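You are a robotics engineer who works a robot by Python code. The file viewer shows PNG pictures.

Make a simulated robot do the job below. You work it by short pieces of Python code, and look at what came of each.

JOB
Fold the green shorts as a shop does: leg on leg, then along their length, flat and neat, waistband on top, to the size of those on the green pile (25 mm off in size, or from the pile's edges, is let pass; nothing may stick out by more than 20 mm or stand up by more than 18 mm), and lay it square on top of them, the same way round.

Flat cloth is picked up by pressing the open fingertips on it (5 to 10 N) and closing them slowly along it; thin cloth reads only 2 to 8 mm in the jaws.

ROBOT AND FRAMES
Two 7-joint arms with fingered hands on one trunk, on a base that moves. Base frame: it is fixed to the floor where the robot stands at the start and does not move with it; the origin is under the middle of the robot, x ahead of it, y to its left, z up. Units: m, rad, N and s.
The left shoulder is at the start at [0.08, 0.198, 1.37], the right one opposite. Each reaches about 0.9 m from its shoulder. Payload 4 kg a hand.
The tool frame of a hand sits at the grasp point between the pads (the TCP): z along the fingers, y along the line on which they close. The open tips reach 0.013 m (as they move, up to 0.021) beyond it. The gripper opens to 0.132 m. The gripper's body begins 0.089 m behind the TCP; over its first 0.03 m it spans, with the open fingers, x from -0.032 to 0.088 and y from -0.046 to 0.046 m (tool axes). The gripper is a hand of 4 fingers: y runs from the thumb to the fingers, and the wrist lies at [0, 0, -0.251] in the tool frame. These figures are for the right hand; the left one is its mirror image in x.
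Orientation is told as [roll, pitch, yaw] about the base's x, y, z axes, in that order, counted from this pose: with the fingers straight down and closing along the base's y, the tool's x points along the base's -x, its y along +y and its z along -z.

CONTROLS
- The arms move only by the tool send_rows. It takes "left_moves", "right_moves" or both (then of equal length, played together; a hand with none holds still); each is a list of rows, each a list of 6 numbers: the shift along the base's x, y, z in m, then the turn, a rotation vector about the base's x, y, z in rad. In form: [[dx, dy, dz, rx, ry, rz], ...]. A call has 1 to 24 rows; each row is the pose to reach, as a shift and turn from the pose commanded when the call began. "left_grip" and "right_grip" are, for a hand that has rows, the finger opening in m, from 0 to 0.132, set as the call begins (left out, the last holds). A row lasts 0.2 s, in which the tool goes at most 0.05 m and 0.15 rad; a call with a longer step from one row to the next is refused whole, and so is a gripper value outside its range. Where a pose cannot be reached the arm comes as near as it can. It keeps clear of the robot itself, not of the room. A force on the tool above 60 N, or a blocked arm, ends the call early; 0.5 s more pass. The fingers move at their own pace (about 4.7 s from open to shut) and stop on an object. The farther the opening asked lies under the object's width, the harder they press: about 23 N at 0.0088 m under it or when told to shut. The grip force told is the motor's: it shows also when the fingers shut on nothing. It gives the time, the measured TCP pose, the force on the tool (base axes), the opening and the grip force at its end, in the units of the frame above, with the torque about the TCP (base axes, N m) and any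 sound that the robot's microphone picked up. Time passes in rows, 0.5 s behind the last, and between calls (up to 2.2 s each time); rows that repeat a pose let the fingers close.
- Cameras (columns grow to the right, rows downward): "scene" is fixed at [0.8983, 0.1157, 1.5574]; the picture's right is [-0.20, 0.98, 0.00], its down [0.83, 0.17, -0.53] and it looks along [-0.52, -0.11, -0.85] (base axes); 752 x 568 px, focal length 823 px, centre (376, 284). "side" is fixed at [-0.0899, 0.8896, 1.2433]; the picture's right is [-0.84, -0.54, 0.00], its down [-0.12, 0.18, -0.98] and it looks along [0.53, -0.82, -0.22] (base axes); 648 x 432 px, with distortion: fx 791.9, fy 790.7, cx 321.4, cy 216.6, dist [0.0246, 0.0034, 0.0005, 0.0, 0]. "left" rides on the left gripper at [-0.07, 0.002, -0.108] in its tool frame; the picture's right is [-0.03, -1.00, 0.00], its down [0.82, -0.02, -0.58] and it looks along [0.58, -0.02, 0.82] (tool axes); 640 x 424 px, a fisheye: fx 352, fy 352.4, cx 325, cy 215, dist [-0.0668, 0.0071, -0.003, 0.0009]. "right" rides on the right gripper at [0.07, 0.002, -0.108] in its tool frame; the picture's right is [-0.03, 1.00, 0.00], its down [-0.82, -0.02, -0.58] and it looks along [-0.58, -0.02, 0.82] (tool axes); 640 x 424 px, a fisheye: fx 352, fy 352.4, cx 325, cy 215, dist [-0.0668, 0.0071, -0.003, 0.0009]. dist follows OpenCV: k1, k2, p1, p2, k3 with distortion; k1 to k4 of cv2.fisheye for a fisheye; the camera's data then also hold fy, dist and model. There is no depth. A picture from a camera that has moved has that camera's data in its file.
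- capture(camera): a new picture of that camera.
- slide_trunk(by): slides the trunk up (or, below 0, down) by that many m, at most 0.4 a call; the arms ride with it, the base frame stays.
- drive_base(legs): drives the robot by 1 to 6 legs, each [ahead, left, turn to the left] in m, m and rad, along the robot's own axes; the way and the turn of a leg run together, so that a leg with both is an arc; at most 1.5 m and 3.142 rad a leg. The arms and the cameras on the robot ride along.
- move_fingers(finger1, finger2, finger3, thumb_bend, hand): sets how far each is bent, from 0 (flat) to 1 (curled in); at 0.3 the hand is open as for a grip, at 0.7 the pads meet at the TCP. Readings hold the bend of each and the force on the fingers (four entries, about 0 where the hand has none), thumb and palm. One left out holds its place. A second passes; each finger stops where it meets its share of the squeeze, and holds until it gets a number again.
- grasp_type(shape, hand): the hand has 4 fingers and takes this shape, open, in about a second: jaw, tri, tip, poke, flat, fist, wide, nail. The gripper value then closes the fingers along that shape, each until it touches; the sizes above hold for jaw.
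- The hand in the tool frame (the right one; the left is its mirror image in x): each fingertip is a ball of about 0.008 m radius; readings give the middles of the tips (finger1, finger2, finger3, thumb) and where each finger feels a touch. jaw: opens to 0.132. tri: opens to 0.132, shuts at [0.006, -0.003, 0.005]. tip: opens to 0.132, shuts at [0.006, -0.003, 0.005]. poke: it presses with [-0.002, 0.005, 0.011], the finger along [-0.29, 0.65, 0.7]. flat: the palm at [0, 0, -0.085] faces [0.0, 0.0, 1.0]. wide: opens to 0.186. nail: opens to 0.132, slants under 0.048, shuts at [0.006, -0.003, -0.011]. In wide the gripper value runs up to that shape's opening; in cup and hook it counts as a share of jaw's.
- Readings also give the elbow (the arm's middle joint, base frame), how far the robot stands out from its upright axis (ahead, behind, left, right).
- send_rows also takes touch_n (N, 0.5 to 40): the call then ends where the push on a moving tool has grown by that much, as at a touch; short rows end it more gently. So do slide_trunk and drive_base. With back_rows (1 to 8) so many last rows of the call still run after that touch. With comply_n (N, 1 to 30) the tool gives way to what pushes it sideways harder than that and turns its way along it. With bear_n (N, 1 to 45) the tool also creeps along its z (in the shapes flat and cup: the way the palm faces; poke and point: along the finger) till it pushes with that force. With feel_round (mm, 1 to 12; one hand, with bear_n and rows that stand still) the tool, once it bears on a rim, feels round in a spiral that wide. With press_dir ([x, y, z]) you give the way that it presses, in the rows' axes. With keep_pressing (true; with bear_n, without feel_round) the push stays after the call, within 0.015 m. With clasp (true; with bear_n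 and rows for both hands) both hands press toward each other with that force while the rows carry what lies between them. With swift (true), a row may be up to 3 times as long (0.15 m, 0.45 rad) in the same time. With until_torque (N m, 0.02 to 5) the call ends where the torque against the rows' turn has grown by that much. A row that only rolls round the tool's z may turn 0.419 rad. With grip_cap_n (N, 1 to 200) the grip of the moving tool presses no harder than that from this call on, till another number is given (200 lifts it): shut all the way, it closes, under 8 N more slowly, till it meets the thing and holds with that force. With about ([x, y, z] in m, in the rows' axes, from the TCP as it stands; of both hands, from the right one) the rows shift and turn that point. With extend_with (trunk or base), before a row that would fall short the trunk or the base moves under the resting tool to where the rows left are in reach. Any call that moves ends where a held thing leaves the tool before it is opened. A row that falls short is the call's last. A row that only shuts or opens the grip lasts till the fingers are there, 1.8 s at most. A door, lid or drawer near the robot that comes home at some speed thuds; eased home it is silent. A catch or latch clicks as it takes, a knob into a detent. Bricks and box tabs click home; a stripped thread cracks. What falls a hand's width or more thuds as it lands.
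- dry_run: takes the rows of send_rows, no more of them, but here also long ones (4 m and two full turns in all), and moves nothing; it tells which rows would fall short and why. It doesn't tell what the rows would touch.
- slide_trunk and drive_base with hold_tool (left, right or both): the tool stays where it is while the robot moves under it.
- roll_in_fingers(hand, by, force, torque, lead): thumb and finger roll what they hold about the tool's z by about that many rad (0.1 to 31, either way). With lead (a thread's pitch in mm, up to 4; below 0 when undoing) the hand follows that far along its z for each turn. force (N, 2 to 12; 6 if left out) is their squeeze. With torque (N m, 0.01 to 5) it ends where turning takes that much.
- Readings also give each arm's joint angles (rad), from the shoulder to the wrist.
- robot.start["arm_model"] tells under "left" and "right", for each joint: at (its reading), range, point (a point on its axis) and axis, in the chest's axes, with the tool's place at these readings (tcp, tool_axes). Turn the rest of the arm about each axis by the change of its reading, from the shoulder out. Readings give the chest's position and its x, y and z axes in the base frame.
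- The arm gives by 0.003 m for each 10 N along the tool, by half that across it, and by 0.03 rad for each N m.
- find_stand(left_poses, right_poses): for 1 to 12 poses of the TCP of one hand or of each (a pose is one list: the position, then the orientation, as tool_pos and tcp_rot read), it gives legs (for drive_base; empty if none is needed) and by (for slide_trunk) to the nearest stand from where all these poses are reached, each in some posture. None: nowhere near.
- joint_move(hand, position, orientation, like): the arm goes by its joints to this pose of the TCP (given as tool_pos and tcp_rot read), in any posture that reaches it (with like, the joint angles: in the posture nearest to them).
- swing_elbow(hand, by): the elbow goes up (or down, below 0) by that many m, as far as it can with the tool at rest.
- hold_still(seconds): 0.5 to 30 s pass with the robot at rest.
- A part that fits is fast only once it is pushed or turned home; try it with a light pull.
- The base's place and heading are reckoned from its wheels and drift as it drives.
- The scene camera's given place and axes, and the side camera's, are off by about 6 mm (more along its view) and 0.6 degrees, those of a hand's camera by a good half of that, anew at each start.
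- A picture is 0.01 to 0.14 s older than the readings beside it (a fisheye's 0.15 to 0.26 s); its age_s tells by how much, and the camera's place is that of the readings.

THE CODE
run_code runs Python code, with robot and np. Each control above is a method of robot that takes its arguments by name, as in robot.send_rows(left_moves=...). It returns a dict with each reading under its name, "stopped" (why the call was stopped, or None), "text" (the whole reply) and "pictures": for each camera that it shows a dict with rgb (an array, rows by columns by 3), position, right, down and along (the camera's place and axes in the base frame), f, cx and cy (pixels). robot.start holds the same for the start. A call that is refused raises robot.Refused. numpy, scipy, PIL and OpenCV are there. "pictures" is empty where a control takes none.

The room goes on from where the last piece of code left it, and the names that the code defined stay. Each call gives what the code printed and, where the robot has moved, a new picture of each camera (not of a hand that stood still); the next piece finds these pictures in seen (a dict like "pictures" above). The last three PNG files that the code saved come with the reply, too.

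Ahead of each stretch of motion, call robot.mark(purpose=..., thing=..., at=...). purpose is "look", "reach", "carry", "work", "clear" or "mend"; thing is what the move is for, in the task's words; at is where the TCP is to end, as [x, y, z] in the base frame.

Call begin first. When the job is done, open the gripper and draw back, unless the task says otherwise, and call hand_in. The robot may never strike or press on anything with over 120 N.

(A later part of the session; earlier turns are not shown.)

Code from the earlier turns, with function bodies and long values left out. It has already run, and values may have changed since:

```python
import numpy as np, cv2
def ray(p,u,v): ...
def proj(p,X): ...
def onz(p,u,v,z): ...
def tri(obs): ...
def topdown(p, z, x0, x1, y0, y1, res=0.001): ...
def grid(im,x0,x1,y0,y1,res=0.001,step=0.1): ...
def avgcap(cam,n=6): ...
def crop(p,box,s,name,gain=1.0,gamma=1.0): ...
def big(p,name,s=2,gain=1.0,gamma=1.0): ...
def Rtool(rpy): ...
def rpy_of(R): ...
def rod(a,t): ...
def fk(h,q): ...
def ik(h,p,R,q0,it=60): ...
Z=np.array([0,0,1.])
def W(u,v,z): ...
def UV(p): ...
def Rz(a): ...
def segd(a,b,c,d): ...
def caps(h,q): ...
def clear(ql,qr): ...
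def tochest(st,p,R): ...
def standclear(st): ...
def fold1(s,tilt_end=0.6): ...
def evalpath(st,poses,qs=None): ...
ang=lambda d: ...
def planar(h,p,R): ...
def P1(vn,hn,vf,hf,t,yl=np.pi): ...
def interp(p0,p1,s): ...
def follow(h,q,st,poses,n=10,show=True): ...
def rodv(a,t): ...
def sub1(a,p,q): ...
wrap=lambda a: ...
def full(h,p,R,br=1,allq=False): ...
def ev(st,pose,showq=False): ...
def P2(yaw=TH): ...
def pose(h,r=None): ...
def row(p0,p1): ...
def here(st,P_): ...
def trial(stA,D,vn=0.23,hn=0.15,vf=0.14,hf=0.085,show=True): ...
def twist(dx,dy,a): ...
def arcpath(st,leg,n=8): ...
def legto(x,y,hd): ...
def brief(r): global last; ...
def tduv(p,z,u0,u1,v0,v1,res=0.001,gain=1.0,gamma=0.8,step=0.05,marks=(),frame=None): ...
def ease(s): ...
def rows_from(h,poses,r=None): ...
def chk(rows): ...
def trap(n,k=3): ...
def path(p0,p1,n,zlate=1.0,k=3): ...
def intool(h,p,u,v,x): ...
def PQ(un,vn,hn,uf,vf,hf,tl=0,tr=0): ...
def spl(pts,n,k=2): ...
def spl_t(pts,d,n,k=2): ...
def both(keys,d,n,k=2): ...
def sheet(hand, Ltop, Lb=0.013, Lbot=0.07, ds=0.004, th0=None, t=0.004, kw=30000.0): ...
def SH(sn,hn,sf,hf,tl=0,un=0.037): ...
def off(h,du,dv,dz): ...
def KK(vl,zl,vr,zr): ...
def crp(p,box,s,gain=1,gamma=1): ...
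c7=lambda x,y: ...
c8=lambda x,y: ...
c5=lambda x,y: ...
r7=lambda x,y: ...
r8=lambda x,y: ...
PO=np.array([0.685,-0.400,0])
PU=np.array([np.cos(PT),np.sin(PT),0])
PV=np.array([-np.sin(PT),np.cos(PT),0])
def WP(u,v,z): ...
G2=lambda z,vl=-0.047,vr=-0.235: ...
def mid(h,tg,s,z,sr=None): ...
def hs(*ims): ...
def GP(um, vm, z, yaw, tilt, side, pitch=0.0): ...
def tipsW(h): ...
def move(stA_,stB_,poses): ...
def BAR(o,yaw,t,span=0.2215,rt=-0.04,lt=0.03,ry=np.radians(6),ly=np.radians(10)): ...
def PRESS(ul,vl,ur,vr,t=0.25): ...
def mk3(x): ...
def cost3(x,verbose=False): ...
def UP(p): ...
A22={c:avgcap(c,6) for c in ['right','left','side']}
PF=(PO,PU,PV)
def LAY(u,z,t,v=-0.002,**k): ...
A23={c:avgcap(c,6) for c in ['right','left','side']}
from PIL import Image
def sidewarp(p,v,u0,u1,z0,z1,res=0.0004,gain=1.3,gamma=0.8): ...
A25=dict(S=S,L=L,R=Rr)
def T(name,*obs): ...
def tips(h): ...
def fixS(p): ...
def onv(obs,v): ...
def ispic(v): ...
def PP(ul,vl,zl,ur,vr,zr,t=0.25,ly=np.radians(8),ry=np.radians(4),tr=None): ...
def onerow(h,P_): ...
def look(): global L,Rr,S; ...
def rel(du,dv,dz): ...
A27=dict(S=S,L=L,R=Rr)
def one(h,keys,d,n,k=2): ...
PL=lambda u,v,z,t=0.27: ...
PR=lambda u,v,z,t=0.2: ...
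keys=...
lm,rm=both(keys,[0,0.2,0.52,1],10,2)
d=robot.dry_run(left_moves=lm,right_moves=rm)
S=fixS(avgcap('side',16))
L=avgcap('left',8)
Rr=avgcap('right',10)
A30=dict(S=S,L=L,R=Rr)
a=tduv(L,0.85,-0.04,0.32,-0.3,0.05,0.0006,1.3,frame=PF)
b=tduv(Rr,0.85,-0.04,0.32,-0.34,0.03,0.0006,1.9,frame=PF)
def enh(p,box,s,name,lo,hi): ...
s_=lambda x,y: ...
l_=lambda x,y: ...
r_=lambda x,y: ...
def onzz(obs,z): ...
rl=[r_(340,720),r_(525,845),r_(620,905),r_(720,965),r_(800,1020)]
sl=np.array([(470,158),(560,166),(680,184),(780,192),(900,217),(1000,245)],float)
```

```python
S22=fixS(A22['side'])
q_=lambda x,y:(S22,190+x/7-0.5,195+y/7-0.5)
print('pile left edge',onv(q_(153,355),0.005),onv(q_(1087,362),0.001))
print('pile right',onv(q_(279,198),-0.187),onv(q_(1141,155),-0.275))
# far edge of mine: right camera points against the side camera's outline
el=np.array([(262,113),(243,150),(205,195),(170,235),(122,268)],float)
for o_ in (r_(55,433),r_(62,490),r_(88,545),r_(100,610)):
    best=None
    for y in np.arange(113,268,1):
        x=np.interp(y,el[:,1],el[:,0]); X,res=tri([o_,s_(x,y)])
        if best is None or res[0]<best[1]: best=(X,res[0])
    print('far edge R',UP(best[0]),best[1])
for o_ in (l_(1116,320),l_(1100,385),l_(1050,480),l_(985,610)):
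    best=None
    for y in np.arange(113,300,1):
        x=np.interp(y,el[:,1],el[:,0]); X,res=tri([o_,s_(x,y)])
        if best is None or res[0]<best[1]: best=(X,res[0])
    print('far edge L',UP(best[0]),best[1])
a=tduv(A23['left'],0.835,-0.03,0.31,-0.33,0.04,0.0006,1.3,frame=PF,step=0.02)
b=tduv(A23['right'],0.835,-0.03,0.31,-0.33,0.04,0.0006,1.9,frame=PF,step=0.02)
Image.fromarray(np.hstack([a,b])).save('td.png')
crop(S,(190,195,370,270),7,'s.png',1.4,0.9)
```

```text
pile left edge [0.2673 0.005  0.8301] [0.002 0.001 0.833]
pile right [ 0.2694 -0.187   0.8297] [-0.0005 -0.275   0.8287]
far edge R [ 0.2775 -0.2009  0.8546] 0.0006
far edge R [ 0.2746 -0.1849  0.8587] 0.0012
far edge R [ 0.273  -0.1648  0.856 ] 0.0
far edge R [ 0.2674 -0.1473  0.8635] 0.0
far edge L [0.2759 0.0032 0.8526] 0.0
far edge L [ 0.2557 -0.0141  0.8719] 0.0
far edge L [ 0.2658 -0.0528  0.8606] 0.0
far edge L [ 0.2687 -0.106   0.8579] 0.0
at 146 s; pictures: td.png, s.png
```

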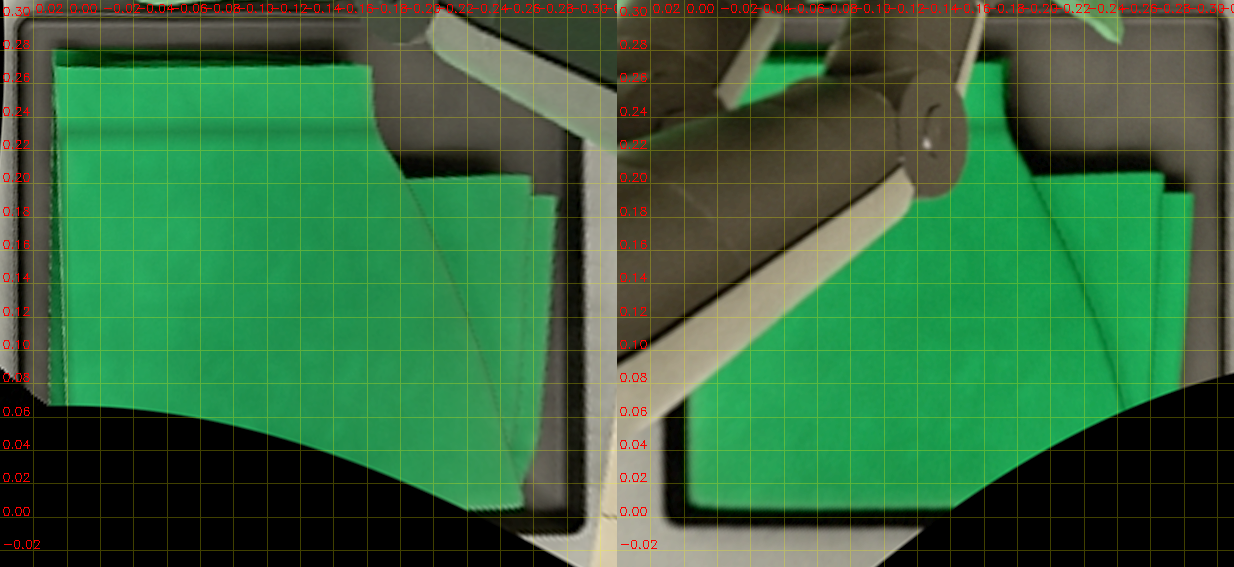

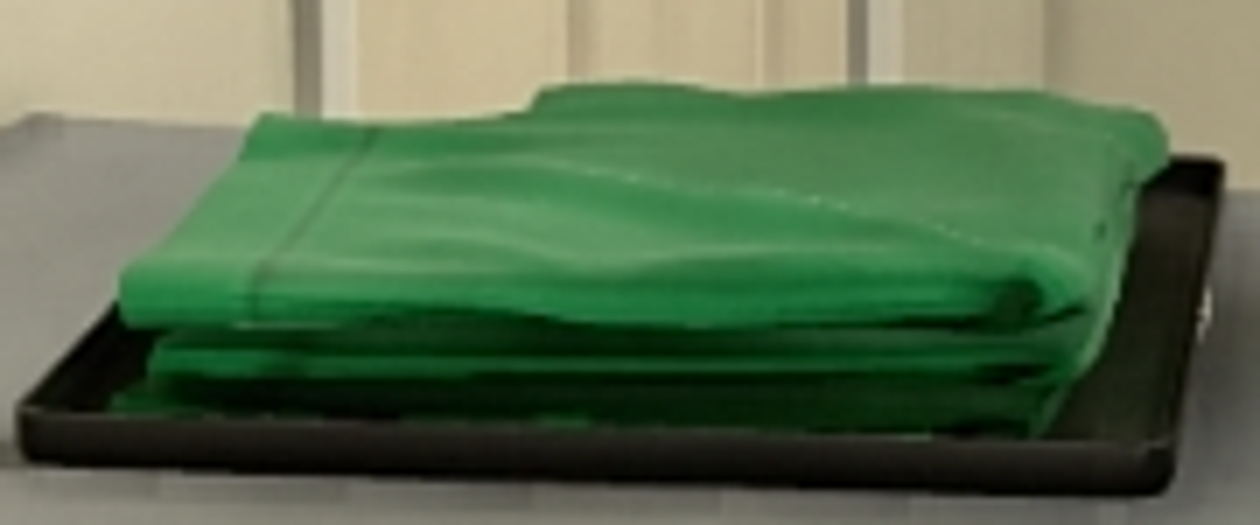

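```python
keys=[PL(0.058,-0.038,0.915,0.16),PL(0.077,-0.044,0.882,0.17),PL(0.079,-0.044,0.865,0.17)]
lm=one('left',keys,[0,0.42,0.78,1],7,2)
d=robot.dry_run(left_moves=lm); print(d['text'][:100])
if d['text'].startswith('every'):
    robot.mark(purpose='work',thing='pat the last ridge of the folded green shorts flat',at=list(map(float,WP(0.08,-0.038,0.857))))
    r=robot.send_rows(left_moves=lm); brief(r)
    g=[0,0,0,0.3,0.7,1,1]
    r=robot.send_rows(left_moves=[rel(0.001*x,0.006*x,0) for x in g],bear_n=5,press_dir=[0,0,-1]); brief(r)
look()
```

```text
steps (np.float64(0.0251), np.float64(0.007))
every row is in reach
left fingertips at the last pose, as now bent (base frame): [[0.761, -0.391, 0
t 147.6 stopped None base [0.2878, -0.6082, 0.437] chest z 1.3442
  left pos [0.7757, -0.4018, 0.8649] uv [ 0.22   -0.4141  0.8649] rot [-0.168, 0.019, 2.192] F [-0.6, -0.2, -1.4] w 0.0 gf 22.7 ff [0.0, 0.0, 0.0, 0.1, 0.1, 0.0] q [-0.496, 0.106, 0.609, 1.103, 2.358, 2.058, -0.031]
  right pos [0.8749, -0.5674, 0.9613] uv [ 0.2746 -0.5992  0.9613] rot [-0.168, 0.019, 2.135] F [0.1, 2.4, -1.1] w 0.0068 gf 2.6 ff [0.1, 0.0, 0.1, 0.0, 0.1, 0.1] q [0.031, -0.143, 1.087, 1.08, 2.271, 2.354, -1.031]
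t 149.7 stopped None base [0.2878, -0.6082, 0.437] chest z 1.3442
  left pos [0.7747, -0.3982, 0.8573] uv [ 0.22   -0.4103  0.8573] rot [-0.169, 0.023, 2.192] F [-0.5, -1.8, 3.7] w 0.0 gf 23.1 ff [0.0, 0.1, 0.1, 0.0, 0.0, 0.0] q [-0.485, 0.105, 0.592, 1.105, 2.379, 2.026, -0.021]
  right pos [0.875, -0.568, 0.9613] uv [ 0.2746 -0.5998  0.9613] rot [-0.169, 0.019, 2.135] F [-0.1, 2.2, -1.1] w 0.0086 gf 17.4 ff [0.1, 0.0, 0.0, 0.0, 0.0, 0.1] q [0.031, -0.141, 1.086, 1.079, 2.271, 2.353, -1.031]
left [ 0.08   -0.0405  0.8573] [array([ 0.0727, -0.0231,  0.8505]), array([ 0.0784, -0.0586,  0.8532]), array([ 0.0881, -0.0571,  0.8542]), array([ 0.0817, -0.0218,  0.8539])]
right [ 0.0889 -0.2375  0.9613] [array([ 0.0867, -0.2555,  0.9586]), array([ 0.0839, -0.2198,  0.9584]), array([ 0.0931, -0.2192,  0.9597]), array([ 0.0967, -0.2552,  0.9601])]
at 156 s; pictures: scene, right, left, side, sw.png, h.png
```

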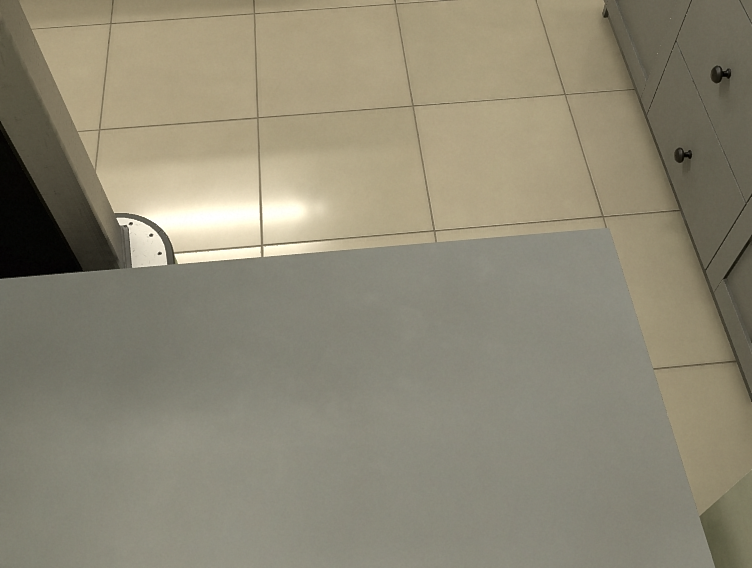

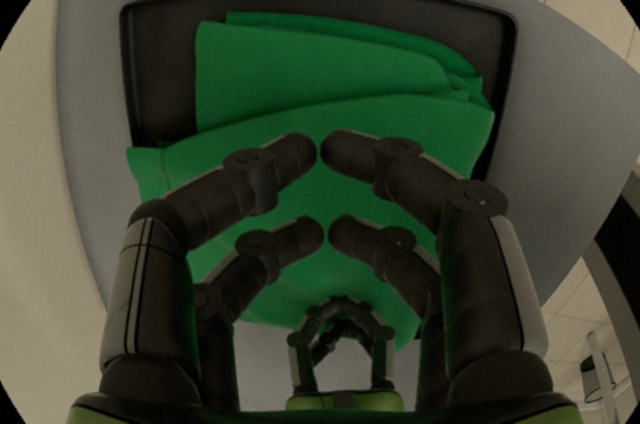

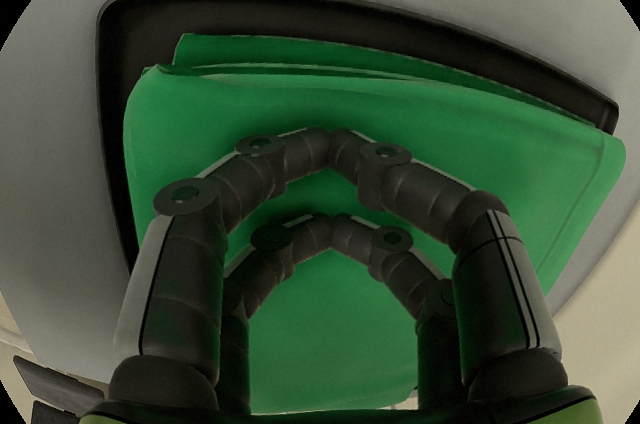

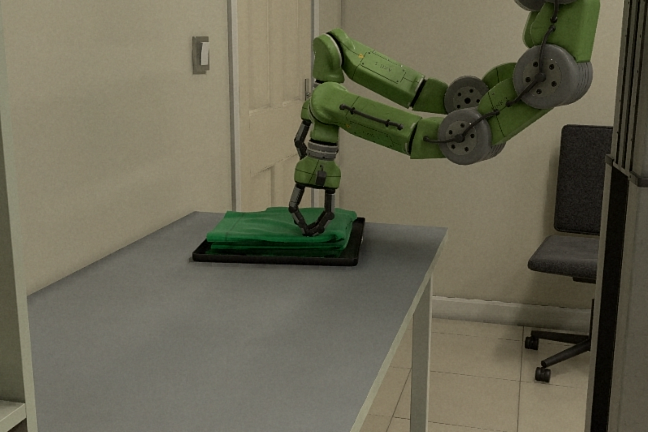

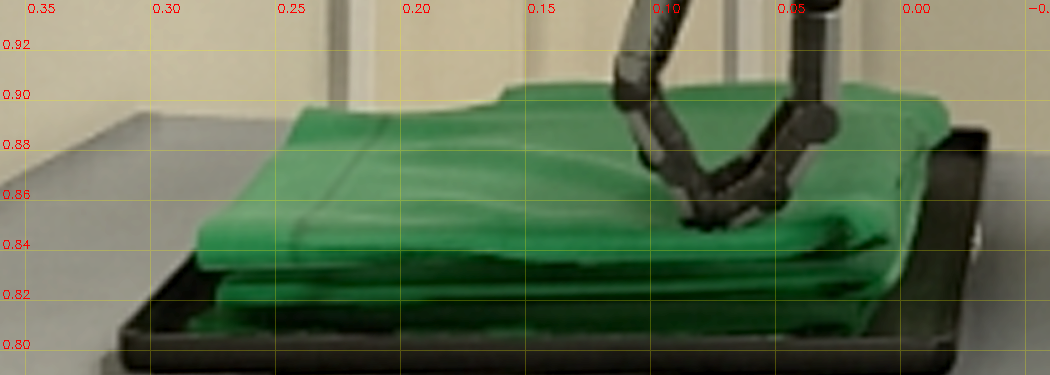

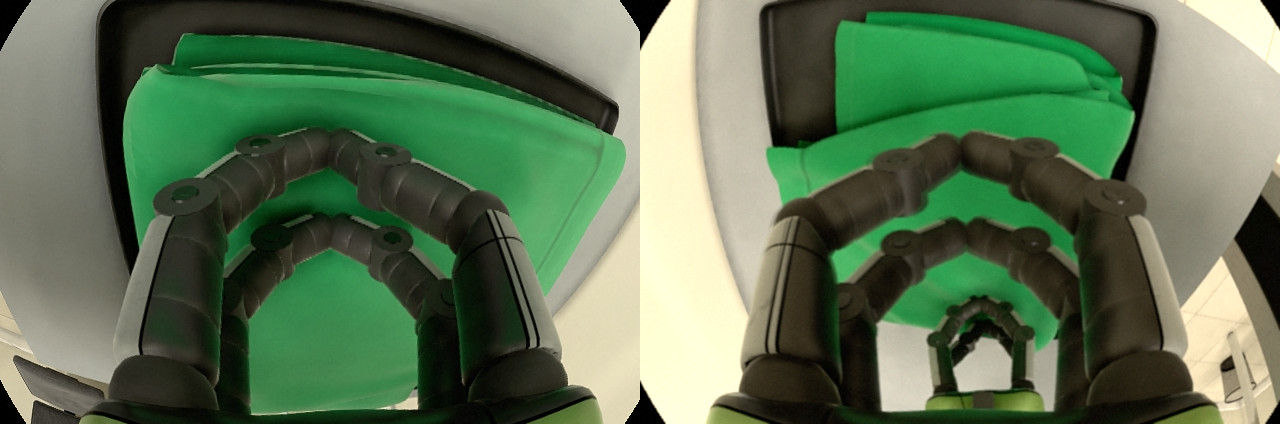

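```python
keys=[[PL(0.078,-0.04,0.888,0.18),PR(0.08,-0.239,0.968,0.19)],
      [PL(0.04,-0.03,0.96,0.3),PR(0.035,-0.25,0.995,0.32)],
      [PL(-0.045,-0.01,1.04,0.48),PR(-0.035,-0.265,1.04,0.48)]]
lm,rm=both(keys,[0,0.16,0.52,1],13,2)
d=robot.dry_run(left_moves=lm,right_moves=rm); print(d['text'][:300])
print((np.array(lm)[:,:3]@np.array([PU,PV,Z]).T+UP(pose('left')[0])).round(3)[:4])
if d['text'].startswith('every'):
    robot.mark(purpose='clear',thing='folded green shorts on the green pile',at=list(map(float,keys[-1][0][0])))
    r=robot.send_rows(left_moves=lm,right_moves=rm,left_grip=0.085,right_grip=0.085); brief(r)
    S=fixS(avgcap('side',16)); L=avgcap('left',6); Rr=avgcap('right',8); A32=dict(S=S,L=L,R=Rr)
    crop(S,(190,195,370,270),7,'s.png',1.4,0.9)
    a=tduv(L,0.85,-0.04,0.32,-0.33,0.05,0.0006,1.3,frame=PF)
    b=tduv(Rr,0.85,-0.04,0.32,-0.34,0.04,0.0006,1.9,frame=PF)
    Image.fromarray(np.hstack([a,b])).save('td.png')
    Image.fromarray(sidewarp(S,-0.015,-0.06,0.36,0.79,0.94)).save('sw.png')
```

```text
steps (np.float64(0.0234), np.float64(0.0373)) (np.float64(0.0166), np.float64(0.0382))
every row is in reach
left fingertips at the last pose, as now bent (base frame): [[0.637, -0.415, 1.028], [0.658, -0.444, 1.032], [0.665, -0.439, 1.036], [0.643, -0.411, 1.033]]
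right fingertips at the last pose, as now bent (base frame): [[0.786, -0.667, 1.037], [0.766, -0.636, 1.035], [0.773, -0.
[[ 0.08  -0.04   0.863]
 [ 0.079 -0.04   0.875]
 [ 0.077 -0.04   0.892]
 [ 0.071 -0.038  0.911]]
t 161.4 stopped None base [0.2878, -0.6082, 0.437] chest z 1.3391
  left pos [0.6488, -0.4278, 1.0367] uv [ 0.0907 -0.4075  1.0367] rot [-0.478, 0.059, 2.18] F [-1.3, 1.4, -2.0] w 0.086 gf 0.0 ff [0.0, 0.0, 0.0, 0.0, 0.0, 0.0] q [-0.75, -0.595, 1.197, 1.702, 1.784, 2.51, -0.253]
  right pos [0.7785, -0.6503, 1.04] uv [ 0.1605 -0.6554  1.04  ] rot [-0.475, 0.028, 2.121] F [1.3, 1.3, -1.3] w 0.0864 gf 0.1 ff [0.0, 0.0, 0.0, 0.0, 0.0, 0.1] q [0.229, -0.724, 1.159, 1.911, 2.36, 2.407, -1.187]
at 161 s; pictures: scene, right, left, side, s.png, td.png, sw.png
```

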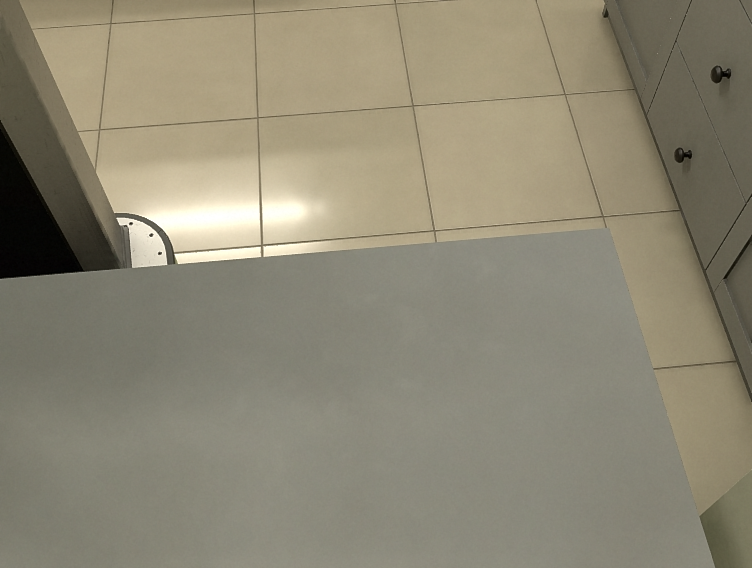

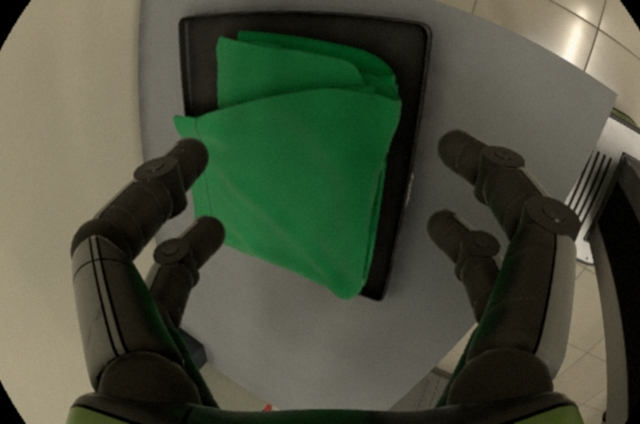

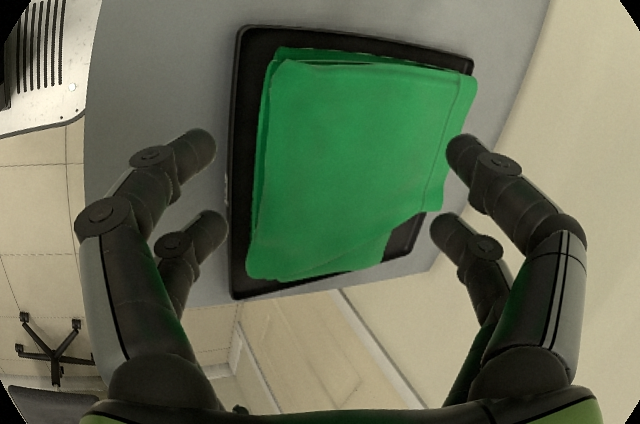

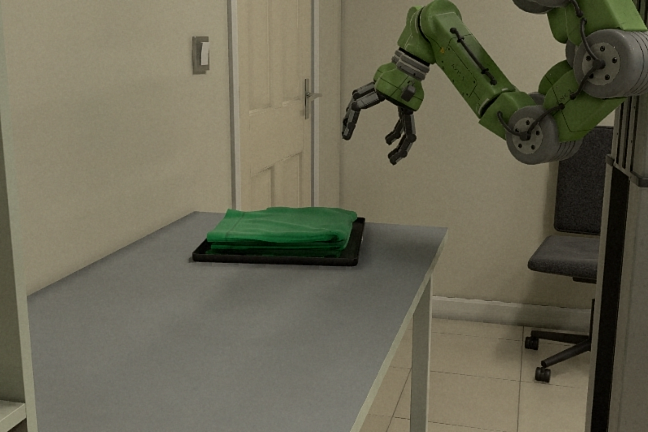

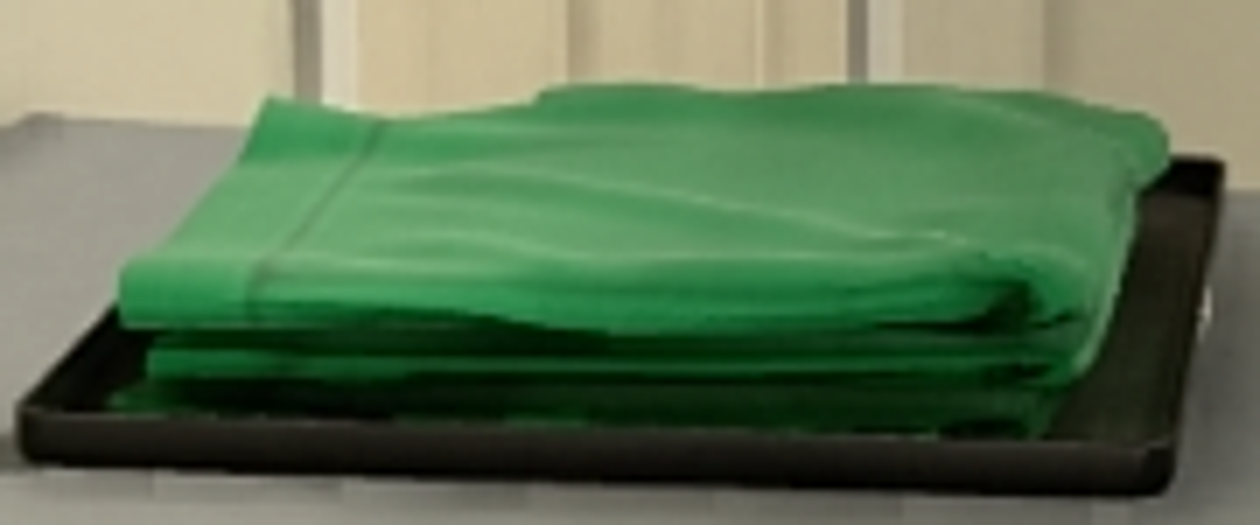

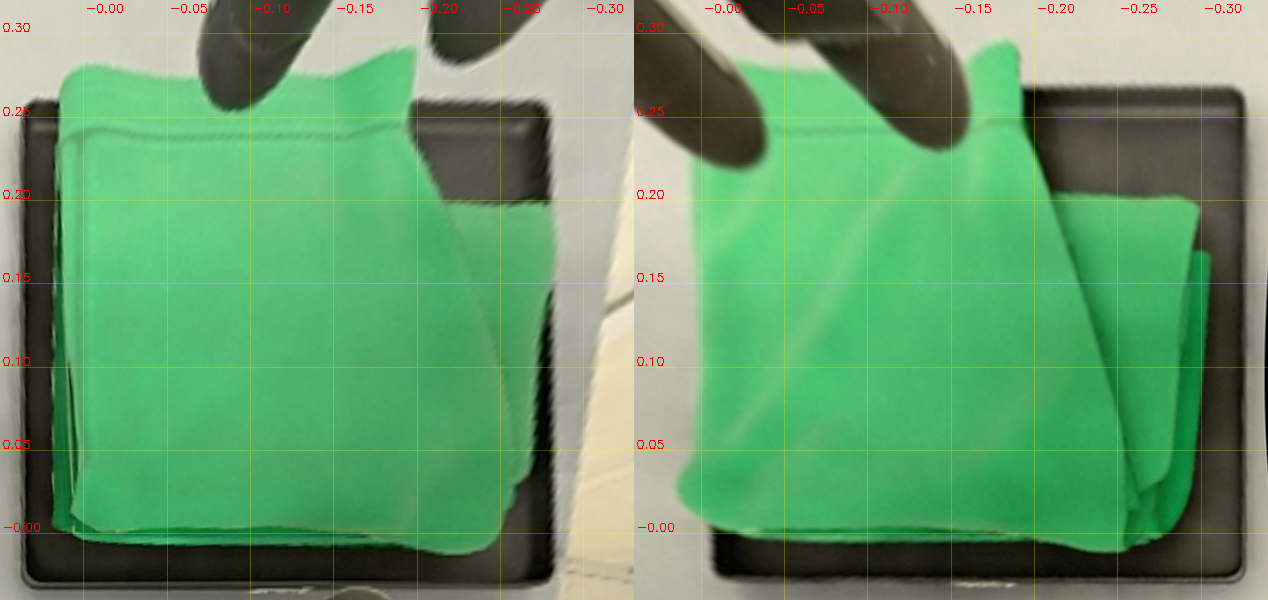

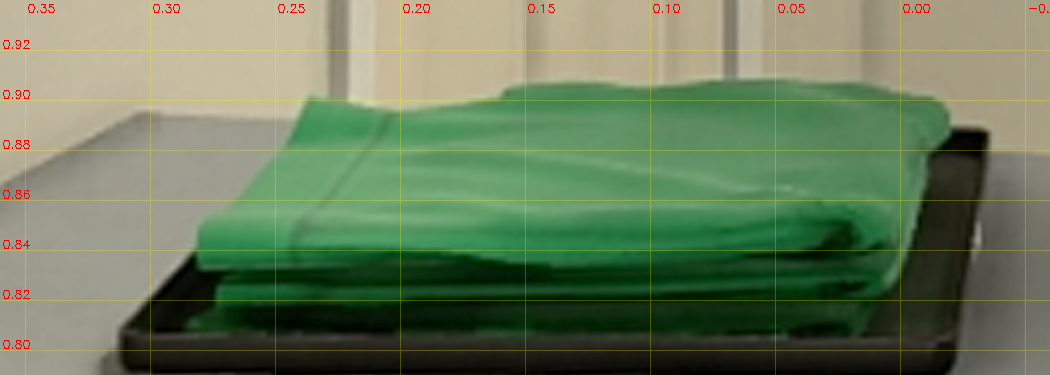

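```python
enh(L,(390,50,500,240),6,'l.png',10,170); enh(Rr,(160,20,270,260),5,'r.png',5,110)
ims=[Image.open('l.png'),Image.open('r.png')]
W_=Image.new('RGB',(ims[0].width+ims[1].width,max(i.height for i in ims))); W_.paste(ims[0],(0,0)); W_.paste(ims[1],(ims[0].width,0)); W_.save('lr.png')
import os; os.remove('l.png'); os.remove('r.png')
print(UP(L['position']),UP(Rr['position']))
```

```text
[-0.1043  0.0608  1.1278] [-0.0814 -0.3357  1.1374]
at 161 s; pictures: lr.png
```

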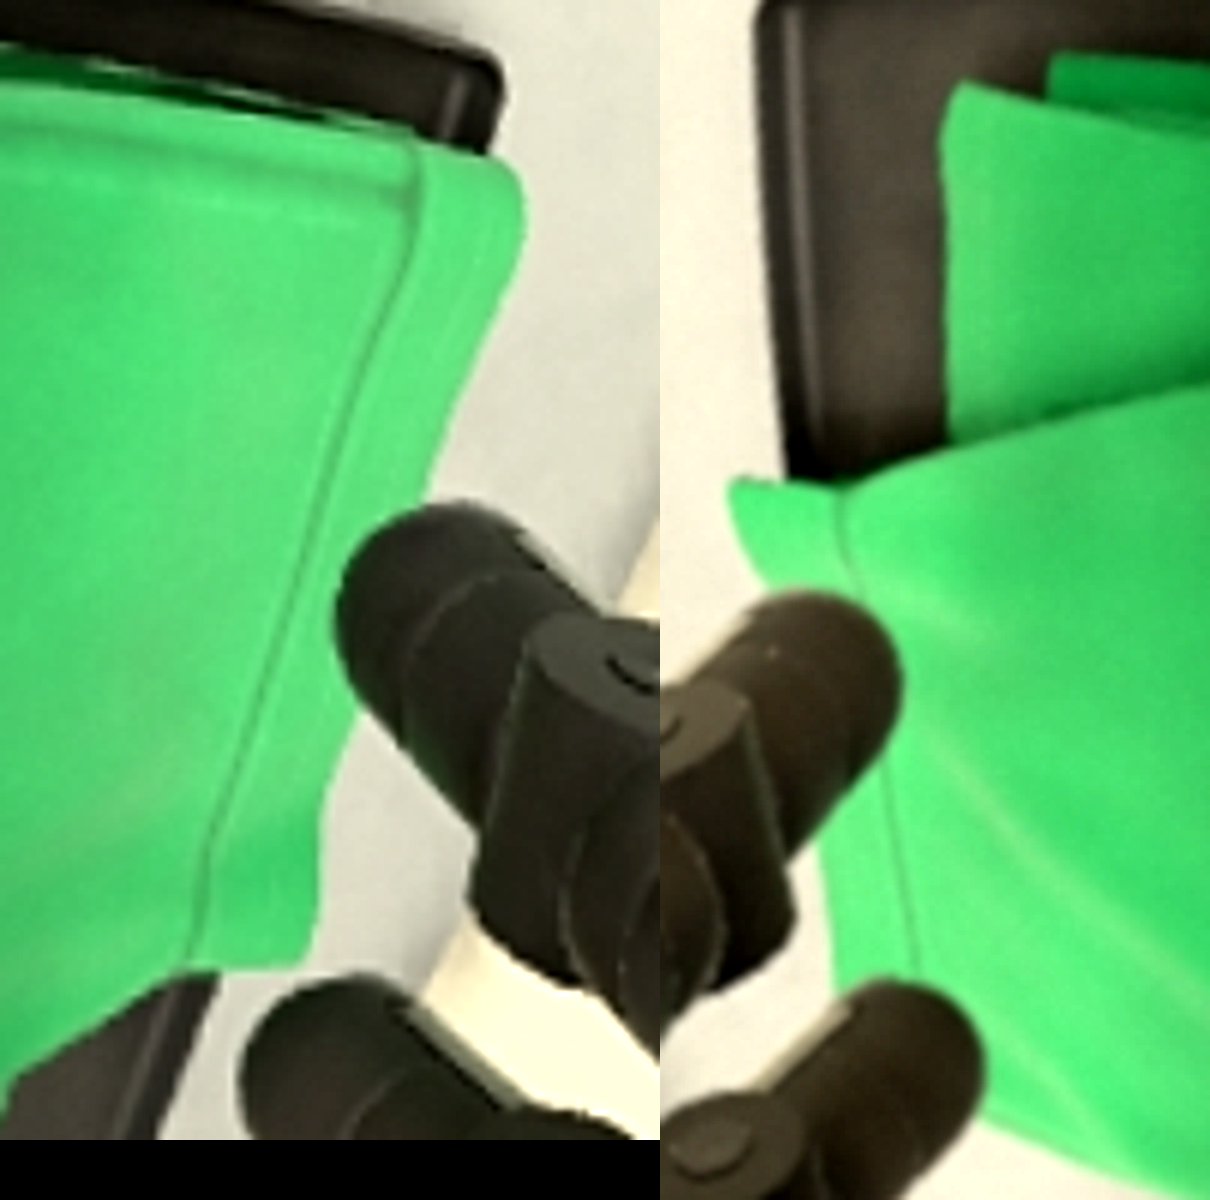

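```python
s_=lambda x,y:(S,190+x/7-0.5,195+y/7-0.5)
l_=lambda x,y:(L,390+x/6-0.5,50+y/6-0.5)
r_=lambda x,y:(Rr,160+(x-660)/5-0.5,20+y/5-0.5)
T('corner LR',l_(306,966),r_(733,480)); T('corner RS',r_(733,480),s_(267,97))
T('line LR',l_(188,968),r_(846,487)); T('line RS',r_(846,487),s_(385,122))
# flat top: the waistband line is at u' of about 0.24
def onu(obs,u):
    o,d=ray(*obs); t=(u-(o-PO)@PU)/(d@PU); return UP(o+t*d)
for o_ in (r_(885,770),r_(900,880),r_(917,970),l_(415,230),l_(350,400),l_(290,610),l_(235,790)): print(onu(o_,0.2405))
def corner_row(p):
    g=p['rgb'].astype(float); m=(g[...,1]-g[...,0])[200:222,224:236]
    return np.round(200+np.sum(1-np.clip((m-(-5))/(45+5),0,1),0),1)
for k,A_ in (('first',A25),('after pat 1',A27),('after pat 2',A30),('now',A32)): print(k,corner_row(A_['S']))
print('again',corner_row(avgcap('side',8)))
```

```text
corner LR [ 0.2823 -0.1934  0.8574] [0.0002, 0.0002]
corner RS [ 0.275  -0.1959  0.8615] [0.0011, 0.0011]
line LR [ 0.2458 -0.1929  0.8494] [0.0009, 0.0009]
line RS [ 0.2373 -0.196   0.854 ] [0.0012, 0.0012]
[ 0.2405 -0.112   0.8512]
[ 0.2405 -0.0768  0.8518]
[ 0.2405 -0.0453  0.851 ]
[ 0.2405 -0.0044  0.8517]
[ 0.2405 -0.0457  0.8475]
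[ 0.2405 -0.0961  0.8488]
[ 0.2405 -0.1419  0.8501]
first [220.2 219.5 218.8 218.1 217.5 216.5 215.5 213.7 211.2 208.6 206.7 205.9]
after pat 1 [217.6 216.6 215.2 213.5 212.1 211.1 210.7 210.7 210.8 210.9 210.9 211.1]
after pat 2 [216.1 214.2 212.8 212.  211.7 211.7 211.8 212.1 212.2 212.3 212.3 212.6]
now [216.  213.6 211.5 210.  209.2 208.9 209.  209.2 209.3 209.5 209.7 209.8]
again [215.9 213.6 211.6 210.  209.1 209.  209.  209.2 209.3 209.5 209.7 209.8]
at 161 s; pictures: none, as the robot has not moved
```

```python
r=robot.hold_still(seconds=4); brief(r)
S2=fixS(avgcap('side',12)); print(corner_row(S2))
crop(S2,(190,195,370,270),7,'s.png',1.4,0.9)
```

```text
t 165.4 stopped None base [0.2878, -0.6082, 0.437] chest z 1.3391
  left pos [0.6487, -0.4277, 1.0367] uv [ 0.0906 -0.4074  1.0367] rot [-0.476, 0.059, 2.18] F [-1.6, 1.3, -2.0] w 0.086 gf 0.0 ff [0.0, 0.1, 0.0, 0.0, 0.0, 0.1] q [-0.75, -0.595, 1.197, 1.702, 1.784, 2.512, -0.255]
  right pos [0.7784, -0.6502, 1.0399] uv [ 0.1605 -0.6552  1.0399] rot [-0.475, 0.028, 2.121] F [1.1, 1.4, -1.3] w 0.0864 gf 0.1 ff [0.1, 0.1, 0.0, 0.0, 0.0, 0.0] q [0.229, -0.724, 1.159, 1.911, 2.36, 2.407, -1.187]
[215.9 213.7 211.6 210.  209.1 209.  209.1 209.2 209.3 209.6 209.7 209.8]
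at 165 s; pictures: scene, side, s.png
```

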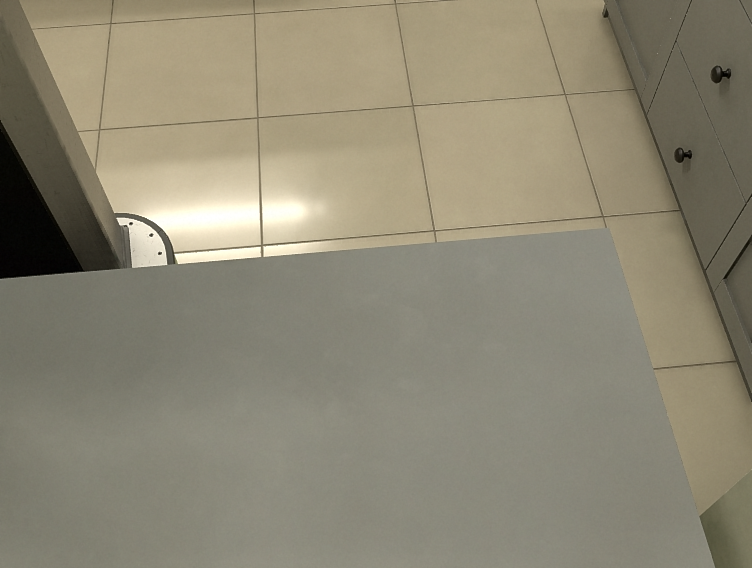

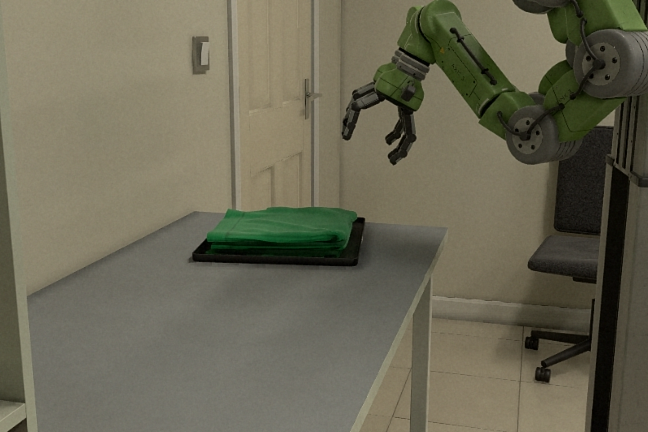

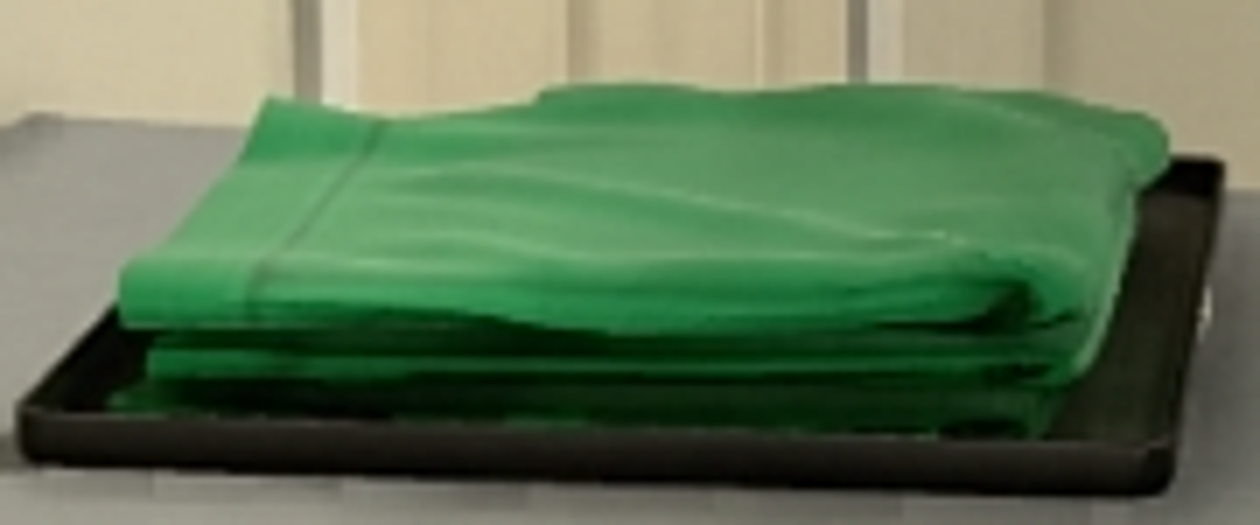

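Request:
hand_in()

```text
Handed in.
```

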